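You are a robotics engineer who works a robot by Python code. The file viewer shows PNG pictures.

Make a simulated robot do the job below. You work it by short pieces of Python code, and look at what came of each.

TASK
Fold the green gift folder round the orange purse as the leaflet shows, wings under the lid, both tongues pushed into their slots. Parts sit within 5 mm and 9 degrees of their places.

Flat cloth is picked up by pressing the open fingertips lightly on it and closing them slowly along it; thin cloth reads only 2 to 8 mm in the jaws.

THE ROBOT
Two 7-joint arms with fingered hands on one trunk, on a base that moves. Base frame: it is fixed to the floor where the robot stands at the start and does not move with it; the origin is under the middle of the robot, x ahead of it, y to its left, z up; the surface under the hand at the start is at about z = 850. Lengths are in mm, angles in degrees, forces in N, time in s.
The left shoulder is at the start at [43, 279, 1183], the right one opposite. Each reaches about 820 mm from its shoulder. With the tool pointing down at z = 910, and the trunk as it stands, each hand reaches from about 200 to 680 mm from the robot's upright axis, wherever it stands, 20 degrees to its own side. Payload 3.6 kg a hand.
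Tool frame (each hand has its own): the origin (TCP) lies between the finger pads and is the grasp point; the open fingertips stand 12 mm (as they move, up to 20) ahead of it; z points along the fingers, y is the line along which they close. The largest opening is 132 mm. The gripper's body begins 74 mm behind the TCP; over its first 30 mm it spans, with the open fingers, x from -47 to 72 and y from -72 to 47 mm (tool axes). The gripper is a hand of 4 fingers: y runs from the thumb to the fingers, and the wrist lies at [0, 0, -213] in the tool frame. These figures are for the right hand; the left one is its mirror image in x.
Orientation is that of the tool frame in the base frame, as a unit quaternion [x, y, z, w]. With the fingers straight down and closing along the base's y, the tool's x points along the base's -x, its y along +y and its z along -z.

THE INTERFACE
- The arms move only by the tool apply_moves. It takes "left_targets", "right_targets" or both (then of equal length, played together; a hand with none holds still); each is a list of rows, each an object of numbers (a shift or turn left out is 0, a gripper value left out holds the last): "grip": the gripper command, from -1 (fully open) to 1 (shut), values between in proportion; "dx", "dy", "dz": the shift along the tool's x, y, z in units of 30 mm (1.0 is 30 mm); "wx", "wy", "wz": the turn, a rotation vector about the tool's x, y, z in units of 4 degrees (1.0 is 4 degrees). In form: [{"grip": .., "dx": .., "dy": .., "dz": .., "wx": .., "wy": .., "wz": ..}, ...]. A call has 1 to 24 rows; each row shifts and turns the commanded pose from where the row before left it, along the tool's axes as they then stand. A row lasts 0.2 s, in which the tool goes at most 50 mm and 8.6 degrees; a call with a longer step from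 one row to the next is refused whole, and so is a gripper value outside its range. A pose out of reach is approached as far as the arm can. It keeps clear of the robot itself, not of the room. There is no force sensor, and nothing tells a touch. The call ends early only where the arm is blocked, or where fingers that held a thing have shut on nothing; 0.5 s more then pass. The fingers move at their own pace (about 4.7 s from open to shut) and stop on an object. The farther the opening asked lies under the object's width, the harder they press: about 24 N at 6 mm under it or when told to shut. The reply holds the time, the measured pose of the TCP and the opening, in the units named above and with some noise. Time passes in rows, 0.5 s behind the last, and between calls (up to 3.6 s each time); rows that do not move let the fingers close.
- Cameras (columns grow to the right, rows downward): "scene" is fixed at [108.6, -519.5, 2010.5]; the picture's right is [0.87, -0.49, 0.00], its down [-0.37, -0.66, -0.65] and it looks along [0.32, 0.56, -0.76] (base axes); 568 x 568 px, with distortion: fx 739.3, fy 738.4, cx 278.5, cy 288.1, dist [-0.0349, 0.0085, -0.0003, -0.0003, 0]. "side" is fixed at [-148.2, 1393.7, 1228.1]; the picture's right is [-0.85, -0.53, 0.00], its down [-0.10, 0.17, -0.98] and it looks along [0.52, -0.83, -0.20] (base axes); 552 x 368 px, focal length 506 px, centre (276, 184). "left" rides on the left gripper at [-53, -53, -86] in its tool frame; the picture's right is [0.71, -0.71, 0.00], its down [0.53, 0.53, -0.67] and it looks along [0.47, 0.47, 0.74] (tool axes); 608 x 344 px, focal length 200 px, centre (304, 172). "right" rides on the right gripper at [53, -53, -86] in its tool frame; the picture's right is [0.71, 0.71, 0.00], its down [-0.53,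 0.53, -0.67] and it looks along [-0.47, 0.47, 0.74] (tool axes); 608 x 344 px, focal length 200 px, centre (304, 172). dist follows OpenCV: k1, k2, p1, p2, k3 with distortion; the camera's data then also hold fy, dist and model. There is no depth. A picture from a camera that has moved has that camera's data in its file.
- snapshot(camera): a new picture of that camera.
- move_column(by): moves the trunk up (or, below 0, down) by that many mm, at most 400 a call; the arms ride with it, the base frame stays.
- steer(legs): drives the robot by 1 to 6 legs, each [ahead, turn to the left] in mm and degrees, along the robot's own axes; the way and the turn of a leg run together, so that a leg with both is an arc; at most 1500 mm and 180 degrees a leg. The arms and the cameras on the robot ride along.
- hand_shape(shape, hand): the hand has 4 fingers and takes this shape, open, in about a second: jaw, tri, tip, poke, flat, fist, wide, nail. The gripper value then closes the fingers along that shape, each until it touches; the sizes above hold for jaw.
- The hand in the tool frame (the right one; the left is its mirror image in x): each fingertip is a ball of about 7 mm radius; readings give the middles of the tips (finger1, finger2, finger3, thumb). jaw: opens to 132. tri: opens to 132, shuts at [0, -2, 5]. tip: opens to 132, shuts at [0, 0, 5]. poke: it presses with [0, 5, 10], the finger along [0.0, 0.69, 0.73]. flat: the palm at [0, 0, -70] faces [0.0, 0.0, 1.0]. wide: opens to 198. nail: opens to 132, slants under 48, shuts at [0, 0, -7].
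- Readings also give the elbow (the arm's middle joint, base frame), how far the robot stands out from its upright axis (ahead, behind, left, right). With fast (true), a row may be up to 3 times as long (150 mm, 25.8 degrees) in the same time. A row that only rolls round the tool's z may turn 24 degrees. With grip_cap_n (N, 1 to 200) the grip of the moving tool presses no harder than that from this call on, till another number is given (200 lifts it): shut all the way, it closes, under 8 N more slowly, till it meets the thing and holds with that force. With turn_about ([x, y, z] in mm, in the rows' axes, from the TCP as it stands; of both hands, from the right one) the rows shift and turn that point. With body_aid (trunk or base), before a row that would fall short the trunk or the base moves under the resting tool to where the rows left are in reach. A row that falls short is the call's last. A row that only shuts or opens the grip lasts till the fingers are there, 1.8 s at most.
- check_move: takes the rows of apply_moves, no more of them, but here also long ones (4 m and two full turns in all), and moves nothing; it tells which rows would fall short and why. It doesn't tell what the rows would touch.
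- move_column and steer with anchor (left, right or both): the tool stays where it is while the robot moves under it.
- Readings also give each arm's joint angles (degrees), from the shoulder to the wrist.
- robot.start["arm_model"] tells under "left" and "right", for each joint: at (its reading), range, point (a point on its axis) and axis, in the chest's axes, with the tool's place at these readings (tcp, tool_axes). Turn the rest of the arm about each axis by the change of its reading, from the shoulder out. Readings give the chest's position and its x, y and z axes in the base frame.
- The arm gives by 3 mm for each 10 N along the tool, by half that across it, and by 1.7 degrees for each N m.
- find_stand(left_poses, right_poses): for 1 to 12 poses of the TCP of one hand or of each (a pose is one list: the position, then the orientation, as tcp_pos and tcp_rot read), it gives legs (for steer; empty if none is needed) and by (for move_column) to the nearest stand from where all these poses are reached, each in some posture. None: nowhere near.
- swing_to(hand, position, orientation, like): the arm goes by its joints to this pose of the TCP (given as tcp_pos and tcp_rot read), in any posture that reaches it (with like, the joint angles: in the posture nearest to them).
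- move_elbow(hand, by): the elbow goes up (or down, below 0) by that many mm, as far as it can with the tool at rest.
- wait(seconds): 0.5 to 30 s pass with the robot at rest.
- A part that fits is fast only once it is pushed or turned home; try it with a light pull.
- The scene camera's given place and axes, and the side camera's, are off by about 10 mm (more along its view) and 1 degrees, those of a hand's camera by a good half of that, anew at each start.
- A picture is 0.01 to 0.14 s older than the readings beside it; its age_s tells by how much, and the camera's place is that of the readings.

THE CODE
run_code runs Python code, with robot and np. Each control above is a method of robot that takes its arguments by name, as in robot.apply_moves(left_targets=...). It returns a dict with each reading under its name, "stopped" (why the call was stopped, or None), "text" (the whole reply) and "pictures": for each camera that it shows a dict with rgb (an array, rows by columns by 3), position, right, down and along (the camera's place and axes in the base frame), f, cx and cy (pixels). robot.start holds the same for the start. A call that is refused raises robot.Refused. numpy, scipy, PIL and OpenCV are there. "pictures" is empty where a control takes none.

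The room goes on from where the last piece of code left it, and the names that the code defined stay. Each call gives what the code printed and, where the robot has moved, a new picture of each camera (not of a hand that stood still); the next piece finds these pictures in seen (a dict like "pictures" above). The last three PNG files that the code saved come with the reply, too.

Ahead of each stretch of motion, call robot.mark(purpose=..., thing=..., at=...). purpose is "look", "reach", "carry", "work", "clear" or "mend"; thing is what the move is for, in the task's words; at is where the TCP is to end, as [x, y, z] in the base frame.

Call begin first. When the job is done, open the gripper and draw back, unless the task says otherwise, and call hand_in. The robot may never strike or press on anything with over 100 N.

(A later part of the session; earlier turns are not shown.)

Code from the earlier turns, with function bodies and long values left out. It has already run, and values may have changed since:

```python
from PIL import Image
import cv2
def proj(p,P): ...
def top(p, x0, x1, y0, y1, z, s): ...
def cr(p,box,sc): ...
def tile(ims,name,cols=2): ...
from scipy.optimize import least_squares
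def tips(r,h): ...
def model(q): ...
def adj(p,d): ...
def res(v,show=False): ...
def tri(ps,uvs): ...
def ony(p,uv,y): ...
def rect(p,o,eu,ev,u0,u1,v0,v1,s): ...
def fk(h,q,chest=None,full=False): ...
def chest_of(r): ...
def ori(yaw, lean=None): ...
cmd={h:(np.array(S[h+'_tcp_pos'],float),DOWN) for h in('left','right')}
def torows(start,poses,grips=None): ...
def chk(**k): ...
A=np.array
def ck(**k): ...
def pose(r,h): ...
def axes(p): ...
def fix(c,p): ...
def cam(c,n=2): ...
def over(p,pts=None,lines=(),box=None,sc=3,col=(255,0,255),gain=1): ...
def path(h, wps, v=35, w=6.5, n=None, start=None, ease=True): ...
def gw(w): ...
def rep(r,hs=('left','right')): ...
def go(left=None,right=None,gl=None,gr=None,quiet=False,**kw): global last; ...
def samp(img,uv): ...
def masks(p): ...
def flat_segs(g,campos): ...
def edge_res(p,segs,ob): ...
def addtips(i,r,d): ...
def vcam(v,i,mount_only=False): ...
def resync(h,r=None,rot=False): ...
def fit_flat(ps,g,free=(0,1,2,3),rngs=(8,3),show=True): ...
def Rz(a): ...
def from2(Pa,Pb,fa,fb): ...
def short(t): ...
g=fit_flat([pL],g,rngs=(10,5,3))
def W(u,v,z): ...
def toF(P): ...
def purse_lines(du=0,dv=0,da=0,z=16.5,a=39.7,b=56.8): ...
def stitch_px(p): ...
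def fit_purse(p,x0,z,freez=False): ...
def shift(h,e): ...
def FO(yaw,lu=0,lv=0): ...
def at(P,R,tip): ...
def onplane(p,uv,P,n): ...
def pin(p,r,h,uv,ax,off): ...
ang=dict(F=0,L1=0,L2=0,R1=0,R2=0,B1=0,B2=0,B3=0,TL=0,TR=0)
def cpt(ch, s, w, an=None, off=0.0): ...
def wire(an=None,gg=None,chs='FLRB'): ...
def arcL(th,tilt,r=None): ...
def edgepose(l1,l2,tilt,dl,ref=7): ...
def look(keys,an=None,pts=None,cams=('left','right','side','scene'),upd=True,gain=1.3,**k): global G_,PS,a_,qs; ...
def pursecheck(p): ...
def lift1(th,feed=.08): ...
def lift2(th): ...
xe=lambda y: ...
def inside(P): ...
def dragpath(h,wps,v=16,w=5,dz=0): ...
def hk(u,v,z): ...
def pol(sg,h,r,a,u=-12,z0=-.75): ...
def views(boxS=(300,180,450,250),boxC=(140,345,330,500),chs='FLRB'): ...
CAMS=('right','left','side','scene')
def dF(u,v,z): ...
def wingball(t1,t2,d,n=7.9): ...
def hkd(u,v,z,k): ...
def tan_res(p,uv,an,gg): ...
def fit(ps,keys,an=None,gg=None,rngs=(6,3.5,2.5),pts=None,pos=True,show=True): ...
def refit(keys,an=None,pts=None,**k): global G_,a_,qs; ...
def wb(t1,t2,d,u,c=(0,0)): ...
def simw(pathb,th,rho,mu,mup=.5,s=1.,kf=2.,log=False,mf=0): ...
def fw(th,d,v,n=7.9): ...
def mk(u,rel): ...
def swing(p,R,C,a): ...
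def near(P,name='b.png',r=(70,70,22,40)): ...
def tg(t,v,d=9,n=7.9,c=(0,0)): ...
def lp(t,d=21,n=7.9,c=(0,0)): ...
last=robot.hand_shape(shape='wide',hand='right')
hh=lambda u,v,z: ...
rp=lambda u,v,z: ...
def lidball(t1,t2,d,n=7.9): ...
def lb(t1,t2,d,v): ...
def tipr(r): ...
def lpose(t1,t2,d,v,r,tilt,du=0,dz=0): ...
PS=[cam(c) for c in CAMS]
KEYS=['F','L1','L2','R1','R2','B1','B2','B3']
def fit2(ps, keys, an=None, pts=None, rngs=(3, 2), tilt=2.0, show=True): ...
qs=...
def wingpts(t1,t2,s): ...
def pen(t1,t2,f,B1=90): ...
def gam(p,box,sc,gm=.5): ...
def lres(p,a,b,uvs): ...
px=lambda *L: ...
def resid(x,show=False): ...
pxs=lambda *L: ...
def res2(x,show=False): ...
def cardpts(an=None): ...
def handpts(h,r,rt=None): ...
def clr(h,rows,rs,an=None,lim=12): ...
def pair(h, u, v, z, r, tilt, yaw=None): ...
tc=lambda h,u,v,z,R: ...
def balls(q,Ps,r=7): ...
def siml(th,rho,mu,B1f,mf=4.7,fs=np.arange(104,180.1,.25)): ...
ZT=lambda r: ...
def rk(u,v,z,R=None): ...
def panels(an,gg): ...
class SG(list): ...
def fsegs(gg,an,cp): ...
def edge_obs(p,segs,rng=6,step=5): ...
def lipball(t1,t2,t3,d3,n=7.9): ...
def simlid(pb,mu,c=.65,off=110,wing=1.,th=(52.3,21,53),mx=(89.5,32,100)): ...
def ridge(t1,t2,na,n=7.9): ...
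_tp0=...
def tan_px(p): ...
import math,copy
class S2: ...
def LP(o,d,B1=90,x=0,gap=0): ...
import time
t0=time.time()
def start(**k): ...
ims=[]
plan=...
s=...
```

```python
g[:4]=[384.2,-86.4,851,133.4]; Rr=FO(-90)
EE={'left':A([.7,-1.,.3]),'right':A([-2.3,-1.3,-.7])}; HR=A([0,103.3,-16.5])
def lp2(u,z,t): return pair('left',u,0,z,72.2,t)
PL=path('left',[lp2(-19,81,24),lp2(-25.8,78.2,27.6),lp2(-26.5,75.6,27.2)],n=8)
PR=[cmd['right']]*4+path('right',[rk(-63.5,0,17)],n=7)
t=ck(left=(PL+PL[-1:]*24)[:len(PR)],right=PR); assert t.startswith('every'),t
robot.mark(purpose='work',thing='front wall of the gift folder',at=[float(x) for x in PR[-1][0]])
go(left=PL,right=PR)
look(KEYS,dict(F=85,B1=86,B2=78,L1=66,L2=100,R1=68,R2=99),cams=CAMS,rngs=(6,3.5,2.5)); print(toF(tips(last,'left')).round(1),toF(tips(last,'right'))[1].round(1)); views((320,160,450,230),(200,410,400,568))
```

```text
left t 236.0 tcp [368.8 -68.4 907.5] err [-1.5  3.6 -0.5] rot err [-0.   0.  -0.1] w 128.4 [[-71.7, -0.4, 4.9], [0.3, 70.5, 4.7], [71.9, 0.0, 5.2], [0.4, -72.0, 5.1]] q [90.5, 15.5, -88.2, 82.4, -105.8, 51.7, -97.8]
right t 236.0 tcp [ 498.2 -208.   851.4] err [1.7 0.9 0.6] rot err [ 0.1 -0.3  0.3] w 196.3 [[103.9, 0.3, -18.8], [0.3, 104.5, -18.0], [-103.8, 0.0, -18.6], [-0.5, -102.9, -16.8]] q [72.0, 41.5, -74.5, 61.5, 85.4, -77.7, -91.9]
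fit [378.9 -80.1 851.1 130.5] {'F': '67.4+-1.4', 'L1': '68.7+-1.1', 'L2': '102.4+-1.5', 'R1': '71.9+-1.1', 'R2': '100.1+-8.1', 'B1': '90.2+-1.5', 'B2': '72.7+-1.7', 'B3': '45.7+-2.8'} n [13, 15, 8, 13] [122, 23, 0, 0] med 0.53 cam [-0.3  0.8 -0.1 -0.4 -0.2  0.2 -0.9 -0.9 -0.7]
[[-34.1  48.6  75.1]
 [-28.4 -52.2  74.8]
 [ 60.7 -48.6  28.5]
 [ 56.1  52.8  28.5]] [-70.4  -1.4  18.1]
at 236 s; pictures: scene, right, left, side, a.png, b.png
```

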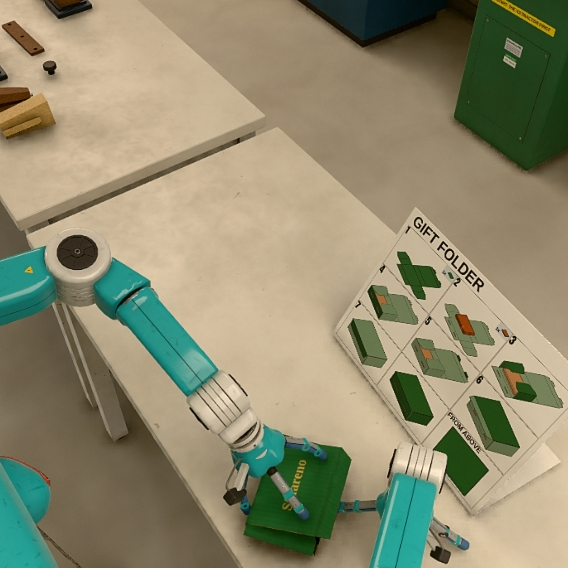

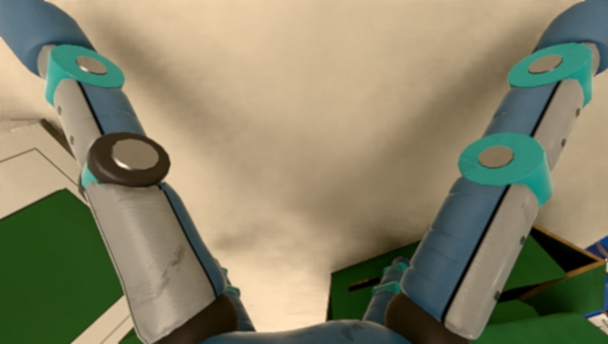

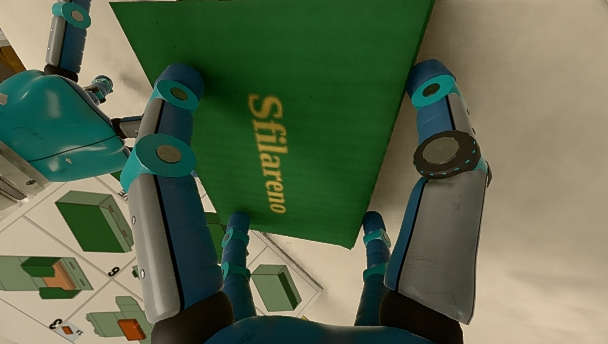

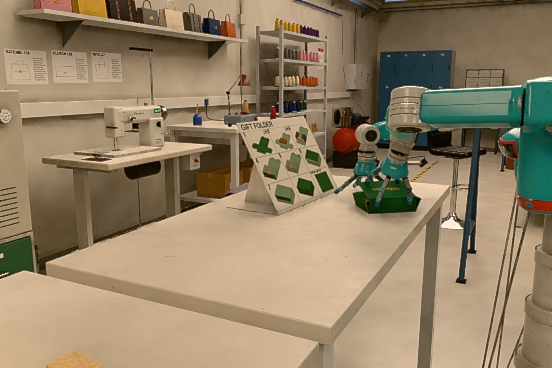

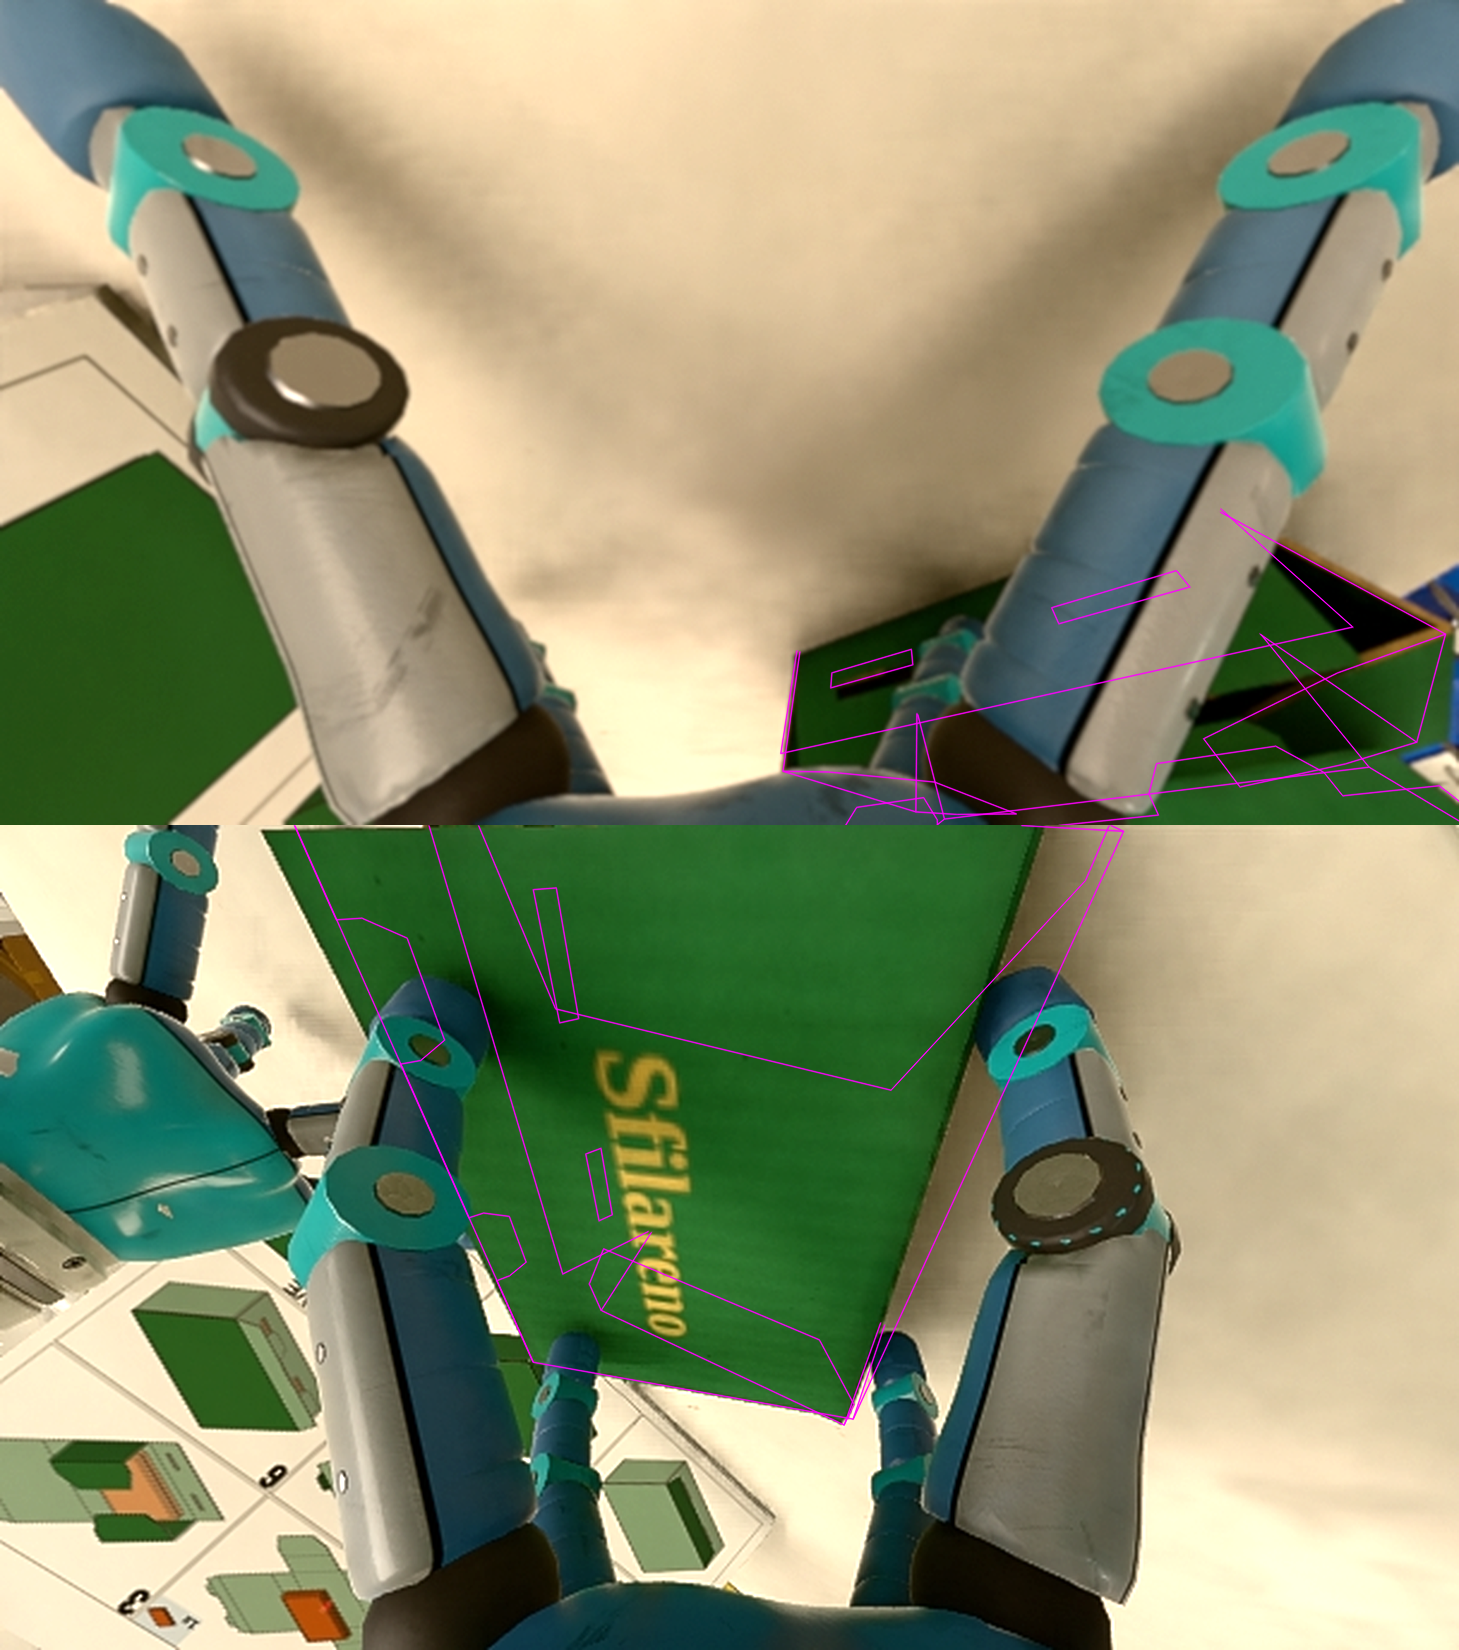

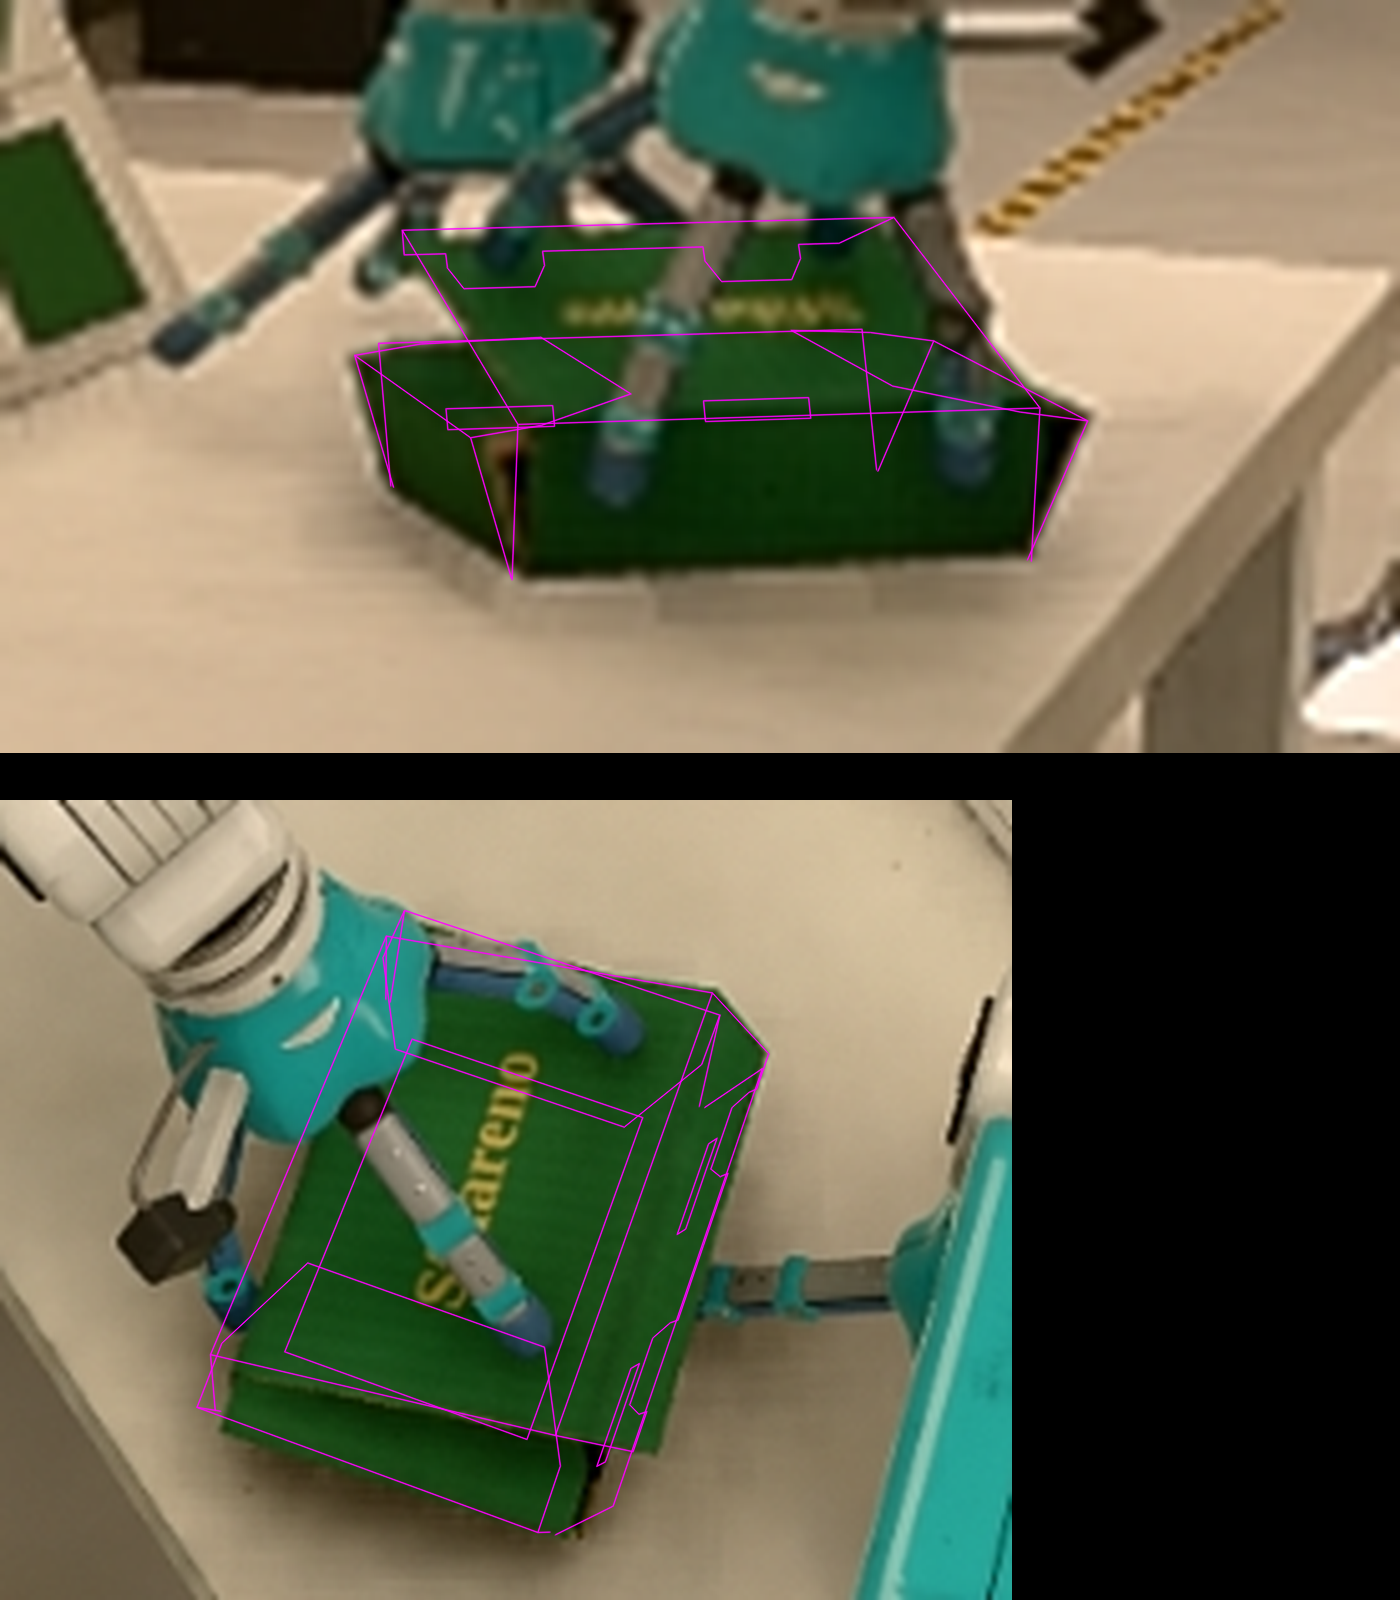

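```python
def zoom():
    global PS
    PS=[cam(c,6) for c in CAMS]
    over(gam(PS[0],0,0,.5),box=(320,215,608,344),sc=5).save('a.png')
    over(gam(PS[3],0,0,.6),box=(230,425,380,568),sc=8).save('b.png')
    over(gam(PS[2],0,0,.6),box=(335,165,435,225),sc=12).save('c.png')
zoom()
```

```text
at 236 s; pictures: a.png, b.png, c.png
```

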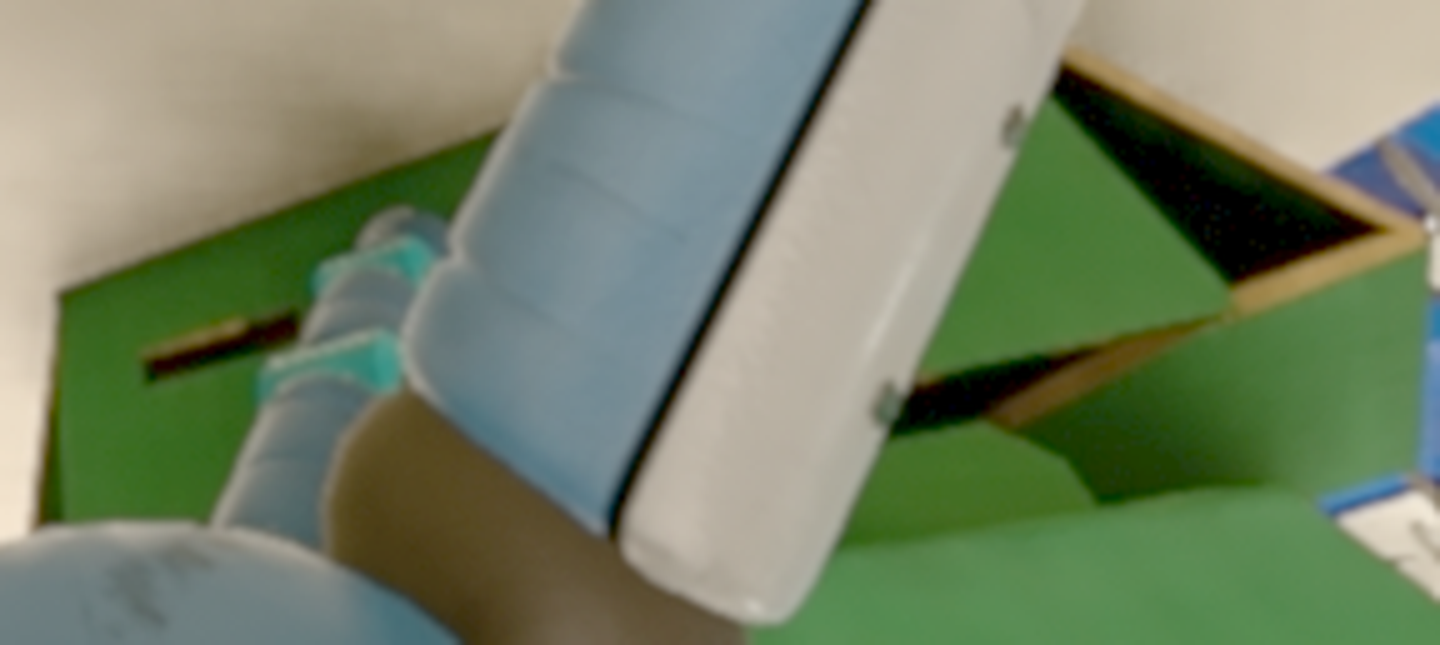

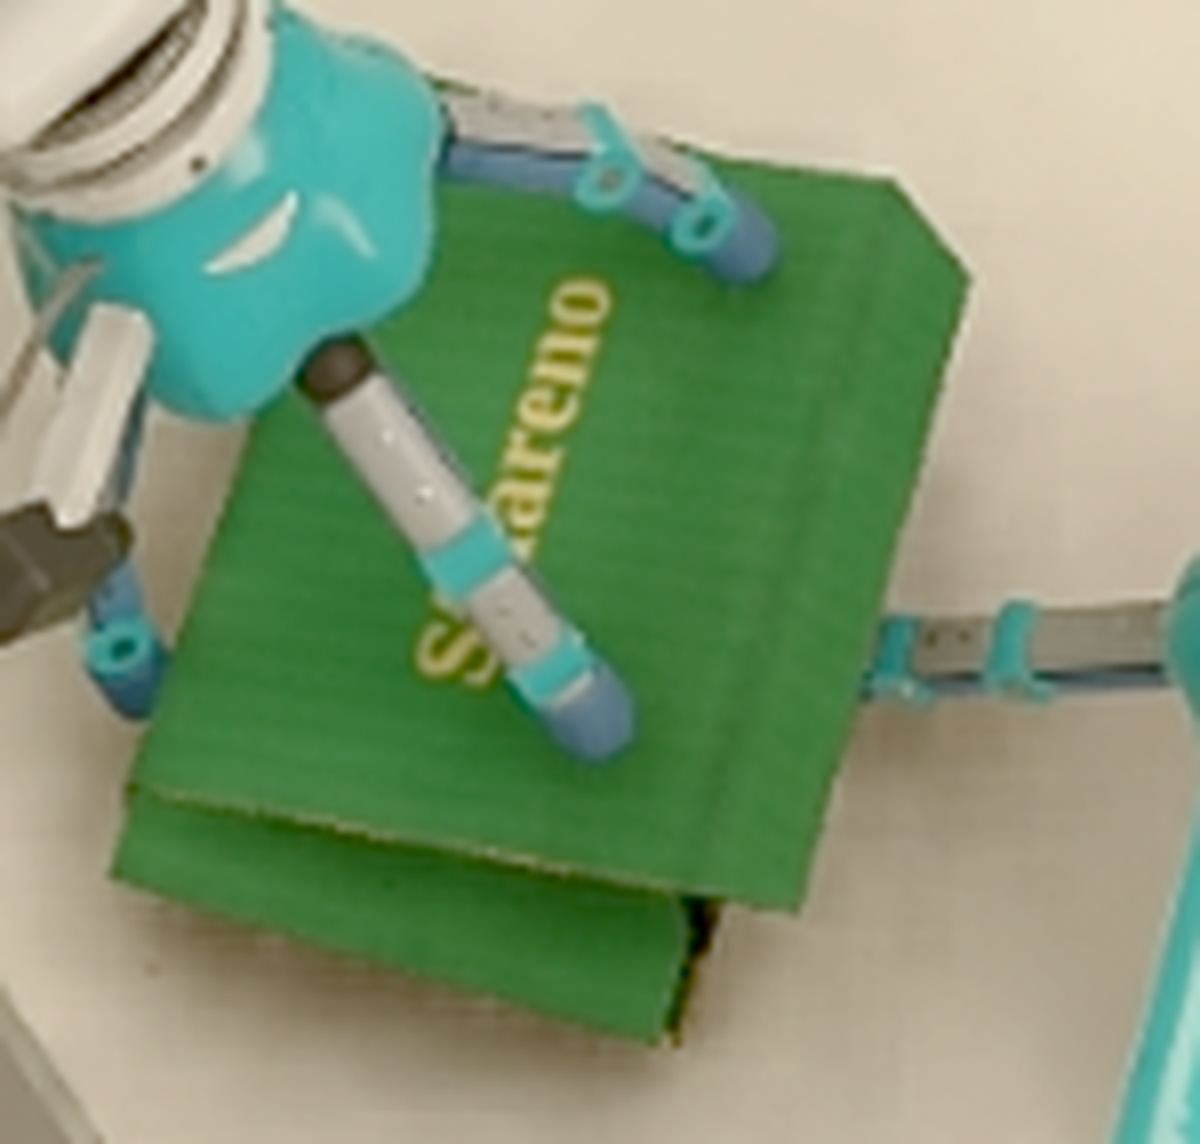

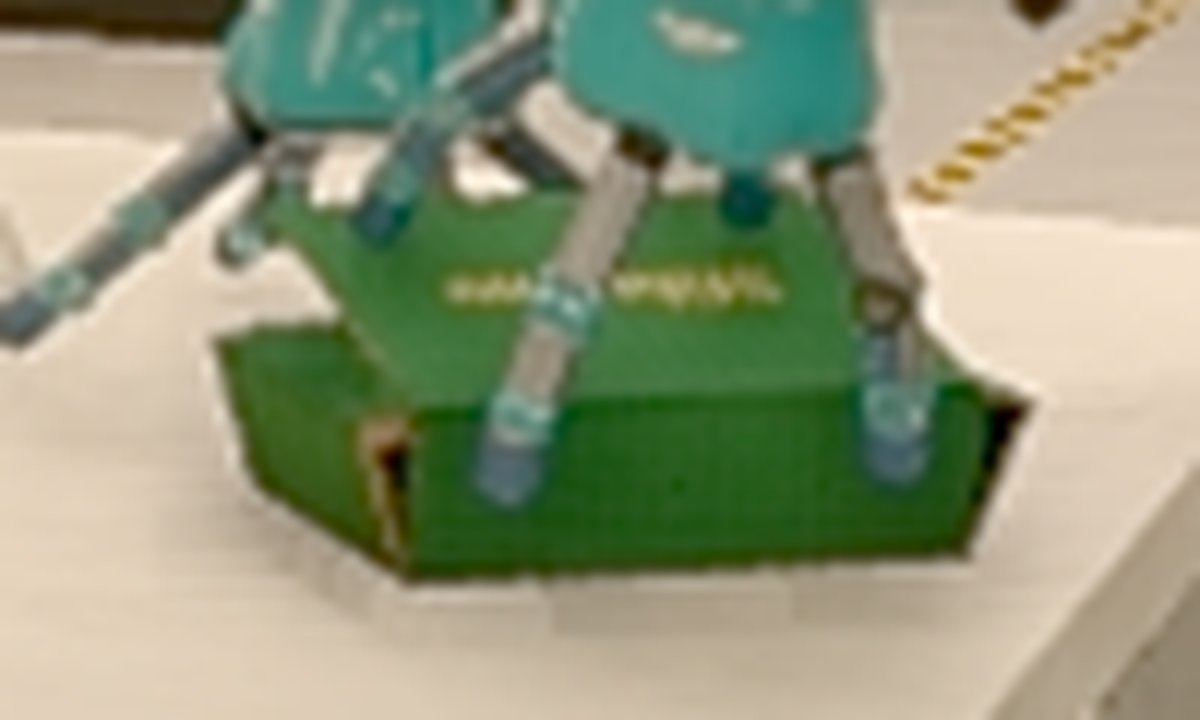

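```python
XF={0:lambda x,y:A([320+x/5,215+y/5]),1:lambda x,y:A([x/2.4,(y-825)/2.4]),2:lambda x,y:A([335+x/12,165+y/12]),3:lambda x,y:A([230+x/8,425+y/8])}
def pfit(P,Ln=(),keys=None,an=None,sd=10):
    # P: (cam,chain,s,w,off,x,y); Ln: (cam,chain,(s,w),(s,w),off,[(x,y)..])
    global qs
    keys=keys or KEYS+['TL']; an={**ang,**(an or {})}; nk=len(keys); x0=np.r_[g[:2],851,g[3],[an[k] for k in keys],np.zeros(12)]
    def un(x): return {**an,**dict(zip(keys,x[4:]))},[adj(p,np.r_[x[4+nk+3*i:][:3],0,0,0]) for i,p in enumerate(PS)]
    def rr(x):
        a,Q=un(x); C=lambda c,s,w,o:x[:3]+Rz(x[3]).apply(cpt(c,s,w,a,o))
        return [proj(Q[i],C(c,s,w,o))[0]-XF[i](u,v) for i,c,s,w,o,u,v in P]+[lres(Q[i],C(c,*p,o),C(c,*q,o),[XF[i](*t) for t in L]) for i,c,p,q,o,L in Ln]
    s=least_squares(lambda x:np.r_[np.concatenate(rr(x))/.6,(x-x0)/np.r_[20,20,.7,10,[sd]*nk,[1.]*12]],x0,loss='soft_l1'); x=s.x; e=np.sqrt(np.diag(np.linalg.pinv(s.jac.T@s.jac)))
    a,qs=un(x); g[:4]=x[:4]; ang.update(a)
    print('pfit',x[:4].round(1),{k:'%.1f+-%.1f'%(a[k],d) for k,d in zip(keys,e[4:])},'open %.1f'%(180-a['B1']-a['B2']),'cam',x[4+nk:].round(1).tolist(),'\n',[r.round(1).tolist() for r in rr(x)])
    tile([over(gam(qs[0],0,0,.5),lines=wire(),box=(320,215,608,344),sc=5),over(qs[1],lines=wire(),sc=2.4,gain=1.3)],'a.png',1)
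    print('L',toF(tips(last,'left')).round(1).tolist(),'R',toF(tips(last,'right'))[1].round(1),'tongue tip',cpt('B',250.3,40).round(1),'wall top',cpt('F',99,40).round(1))
g[:4]=[384.2,-86.4,851,133.4]
P=[(0,'F',56,-75.5,-.75,58,292),(0,'F',99,75.5,-.75,1236,308),(0,'F',78.6,-56.5,-.75,143,384),(0,'F',72.3,-56.5,-.75,140,351),(0,'L',117.7,-54.2,-.75,1428,235),(0,'L',169.5,-38.3,0,985,430),(0,'B',250.3,51,-.75,985,418),(0,'B',243.5,55,-.75,1068,460),(0,'B',238.6,67.8,0,1290,483),
(3,'B',100,75.6,-.75,133,788),(3,'B',213.9,75.6,-.75,692,895),(3,'B',213.9,-75.6,-.75,890,177),(3,'B',238.6,67.8,0,800,915),(3,'B',238.6,-67.8,0,973,277),(3,'L',117.7,54.2,-.75,107,878),(3,'L',117.7,-54.2,-.75,655,1045),
(1,'B',213.9,75.6,-.75,262,831),(1,'B',100,-75.6,-.75,838,1413),(1,'R',117.7,54.2,-.75,845,1424),
(2,'B',56,-75.6,-.75,410,582),(2,'B',56,75.6,-.75,970,556),(2,'B',100,-75.6,-.75,418,408),(2,'R',117.7,-54.2,-.75,213,338),(2,'L',117.7,54.2,-.75,1037,400)]
Ln=[(0,'F',(56,-75),(56,0),-.75,[(490,130)]),(0,'F',(60,75.5),(99,75.5),-.75,[(1055,95)]),(0,'L',(76,-54.2),(117,-54.2),0,[(1075,63),(1250,152)]),(1,'B',(100,75),(100,-75),-.75,[(1030,830),(940,1100)]),(1,'B',(213.9,75),(213.9,0),-.75,[(365,1035)])]
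pfit(P,Ln,an=dict(F=87,B1=89,B2=76,B3=55,L1=68,L2=100,R1=70,R2=99))
```

```text
pfit [381.4 -82.4 851.4 133.4] {'F': '84.9+-1.7', 'L1': '67.2+-0.5', 'L2': '108.2+-0.8', 'R1': '73.8+-2.4', 'R2': '99.0+-10.0', 'B1': '94.0+-0.9', 'B2': '69.4+-1.1', 'B3': '60.9+-2.4', 'TL': '86.2+-3.0'} open 16.5 cam [1.8, 0.2, -1.3, -2.8, -0.0, 0.5, 0.7, 0.3, -0.1, -0.5, -0.5, -0.3] 
 [[-0.3, -0.1], [0.1, -0.9], [0.3, 1.2], [0.2, 0.3], [-0.2, -0.5], [-20.2, 0.7], [-0.1, 0.2], [0.1, 0.0], [0.4, -0.2], [0.1, -0.3], [0.5, -0.6], [1.6, 0.3], [-0.5, 0.2], [0.1, 0.4], [-0.6, -0.1], [-0.4, 0.5], [0.1, -0.2], [2.9, 0.7], [-0.3, 0.0], [-0.3, 0.2], [0.1, 0.0], [-0.8, 0.1], [-0.1, -0.3], [0.0, 0.2], [-1.0], [-2.3], [0.4, 0.3], [-1.1, 1.2], [0.0]]
L [[-28.2, 50.6, 74.8], [-27.5, -50.4, 74.5], [61.6, -51.3, 28.2], [62.1, 50.2, 28.2]] R [-67.    2.4  17.8] tongue tip [-67.   40.   49.5] wall top [-59.7  40.   42.2]
at 236 s; pictures: a.png
```

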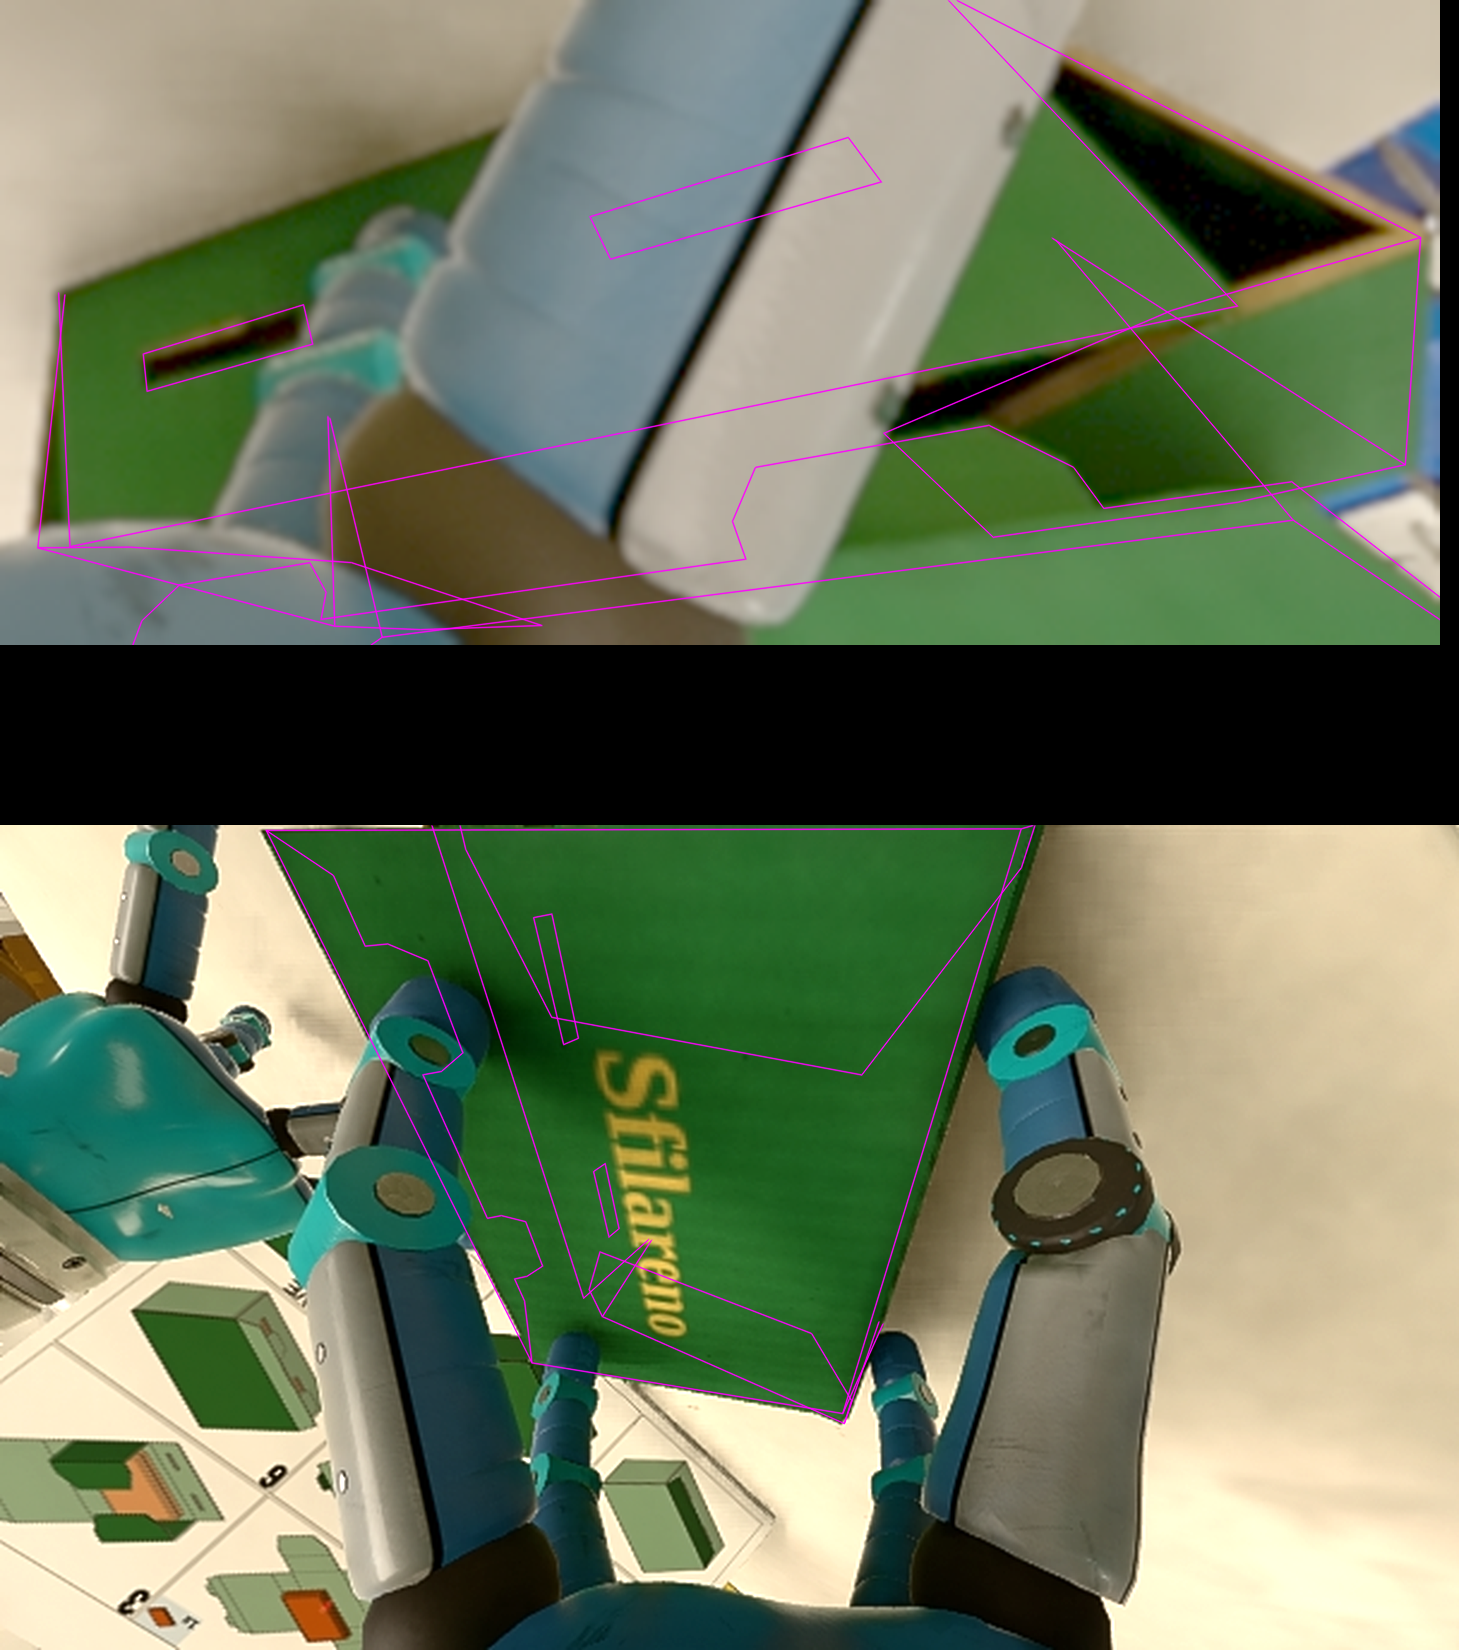

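```python
over(gam(PS[1],0,0,.6),box=(300,0,460,260),sc=6).save('a.png'); print(toF(PS[1]['position']),toF(PS[0]['position']))
```

```text
[ 54.05772354  76.03791137 131.71657006] [-229.11791259   55.6841022    83.91394812]
at 236 s; pictures: a.png
```

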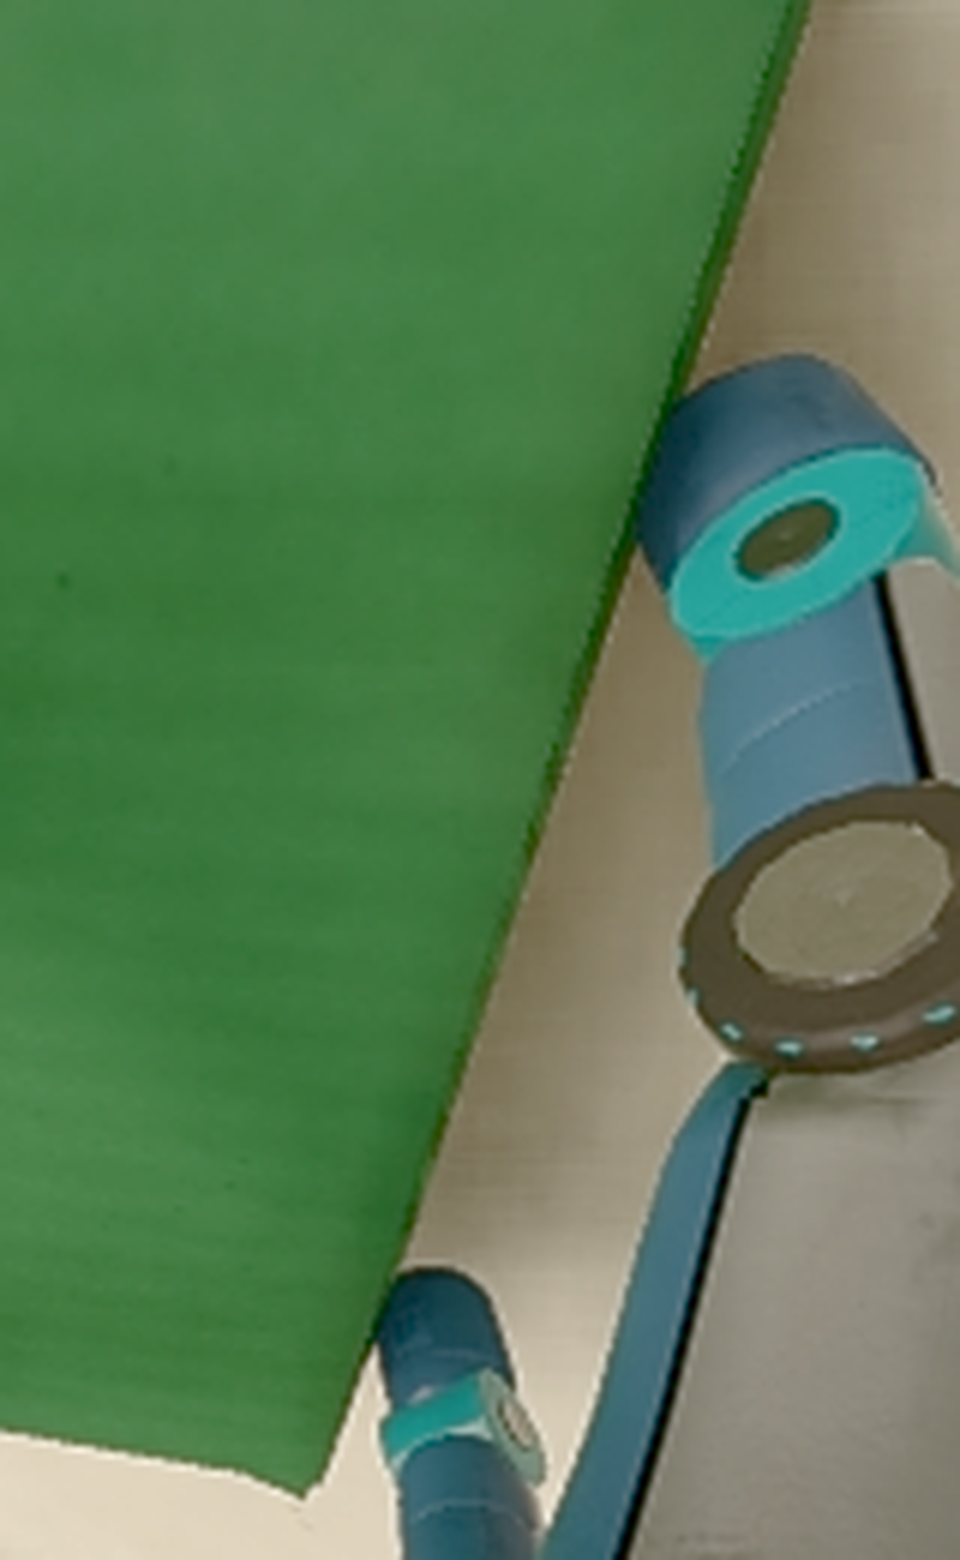

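```python
z1=lambda x,y:((300+x/6)*2.4,825+y/6*2.4)
P=[p for p in P if not(p[0]==0 and p[2]==169.5) and not(p[0]==1 and p[2] in(100,117.7))]+[(1,'R',117.7,54.2,-.75,*z1(303,1498))]
Ln=Ln[:3]+Ln[4:]+[(0,'L',(138,-54.2),(169.5,-38.3),0,[(1010,415),(1120,355)]),(1,'B',(99.9,75),(99.9,-75),-.75,[z1(788,0),z1(610,560),z1(430,1140)]),(1,'B',(56,75),(56,-75),-.75,[z1(812,0),z1(628,560),z1(442,1140)]),(1,'B',(101,-75.6),(213,-75.6),-.75,[z1(0,1428),z1(240,1472)])]
pfit(P,Ln,an=dict(B3=55,TL=95),sd=5)
```

```text
pfit [381.8 -83.3 851.8 133.7] {'F': '85.5+-1.8', 'L1': '68.0+-0.5', 'L2': '103.4+-0.8', 'R1': '74.4+-2.2', 'R2': '99.0+-5.0', 'B1': '91.1+-0.3', 'B2': '72.9+-0.4', 'B3': '57.3+-1.9', 'TL': '89.2+-2.6'} open 16.0 cam [1.8, 0.2, -1.0, -3.1, 0.2, -0.2, 0.6, 0.2, 0.2, -0.5, -0.6, -0.3] 
 [[-0.5, -0.1], [0.3, -1.0], [0.2, 1.3], [-0.0, 0.4], [-0.8, -0.3], [-0.2, 0.2], [0.0, 0.1], [0.3, -0.2], [-0.7, -0.2], [-0.0, -0.5], [0.6, 0.3], [-0.4, 0.1], [-0.3, 0.2], [0.2, 0.0], [0.6, 0.3], [0.1, -0.3], [-0.2, 0.1], [0.1, -0.1], [-0.4, 0.1], [-0.0, -0.4], [-0.2, -0.0], [0.2, 0.2], [-0.6], [-2.0], [0.6, 0.2], [0.3], [-0.3, 0.4], [-0.3, 0.1, -0.2], [-0.0, 0.3, 0.0], [0.7, 0.3]]
L [[-27.1, 50.4, 74.5], [-26.9, -50.7, 74.2], [62.2, -52.0, 27.8], [63.2, 49.5, 27.8]] R [-66.1   2.4  17.4] tongue tip [-66.   40.   49.5] wall top [-59.3  40.   42.2]
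at 236 s; pictures: a.png
```

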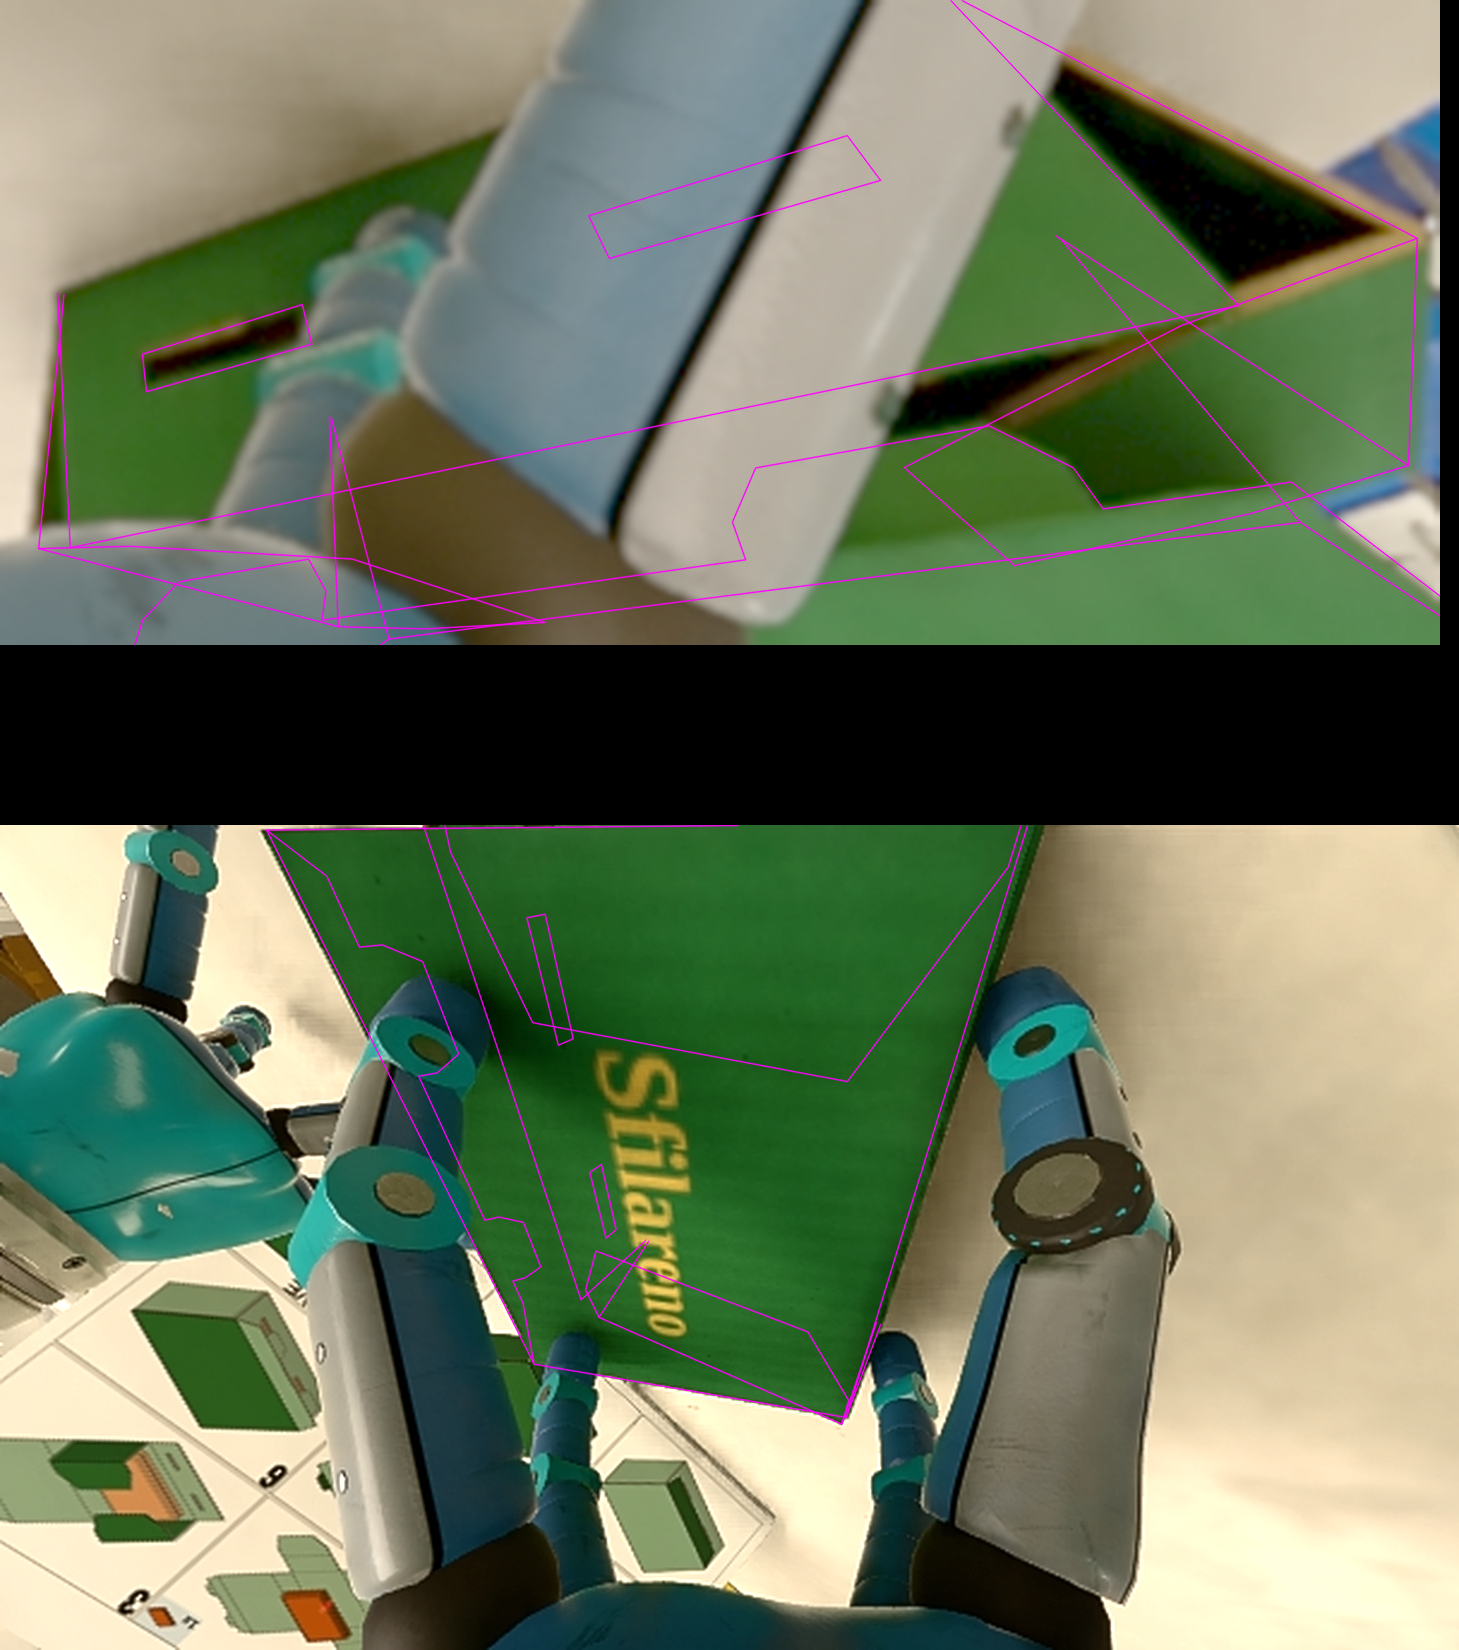

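```python
g[:4]=[381.8,-83.3,851,133.4]
EE={'left':np.zeros(3),'right':np.zeros(3)}
EE={'left':cmd['left'][0]-lp2(-27.1,75.3,27.2)[0],'right':cmd['right'][0]-rk(-65.6,1.5,17.3)[0]}; print(EE)
PL=path('left',[lp2(-29.8,64.8,23.6),lp2(-31.3,57.3,21.3),lp2(-31.9,53.6,20.4)],n=9)
PR=path('right',[rk(-64.6,1.5,13),rk(-63.9,1.5,9.3),rk(-63.6,1.5,8)],n=9)
t=ck(left=PL,right=PR); assert t.startswith('every'),t
robot.mark(purpose='work',thing='lid of the gift folder',at=[float(x) for x in PL[-1][0]])
go(left=PL,right=PR); print(toF(tips(last,'left')).round(1),toF(tips(last,'right')).round(1)); zoom()
```

```text
{'left': array([ 2.68774749, -3.6640552 ,  0.6       ]), 'right': array([-0.25302177, -1.84356192, -1.        ])}
left t 238.2 tcp [371.5 -70.8 894.3] err [-0.8  3.3  2.2] rot err [0.4 0.3 0. ] w 129.2 [[-71.1, 0.0, 6.3], [0.0, 70.3, 6.3], [71.2, 0.0, 5.2], [0.4, -72.0, 5.1]] q [90.8, 10.3, -88.0, 73.0, -98.0, 57.1, -105.6]
right t 238.2 tcp [ 496.8 -207.   845.6] err [1.7 0.4 4.1] rot err [ 1.1  0.4 -0.2] w 196.6 [[103.9, 0.3, -18.8], [0.1, 105.1, -18.7], [-103.8, 0.0, -18.6], [-0.5, -102.9, -16.8]] q [71.2, 40.9, -74.0, 60.2, 85.9, -77.4, -92.6]
[[-33.3  49.1  54.5]
 [-32.7 -50.8  54.4]
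 [ 61.8 -51.4  21.3]
 [ 62.5  49.5  21. ]] [[-168.5  105.5   12.6]
 [ -64.2    1.3   15.2]
 [-169.6 -102.2   14. ]
 [-272.1    1.5    9.5]]
at 238 s; pictures: scene, right, left, side, a.png, b.png, c.png
```

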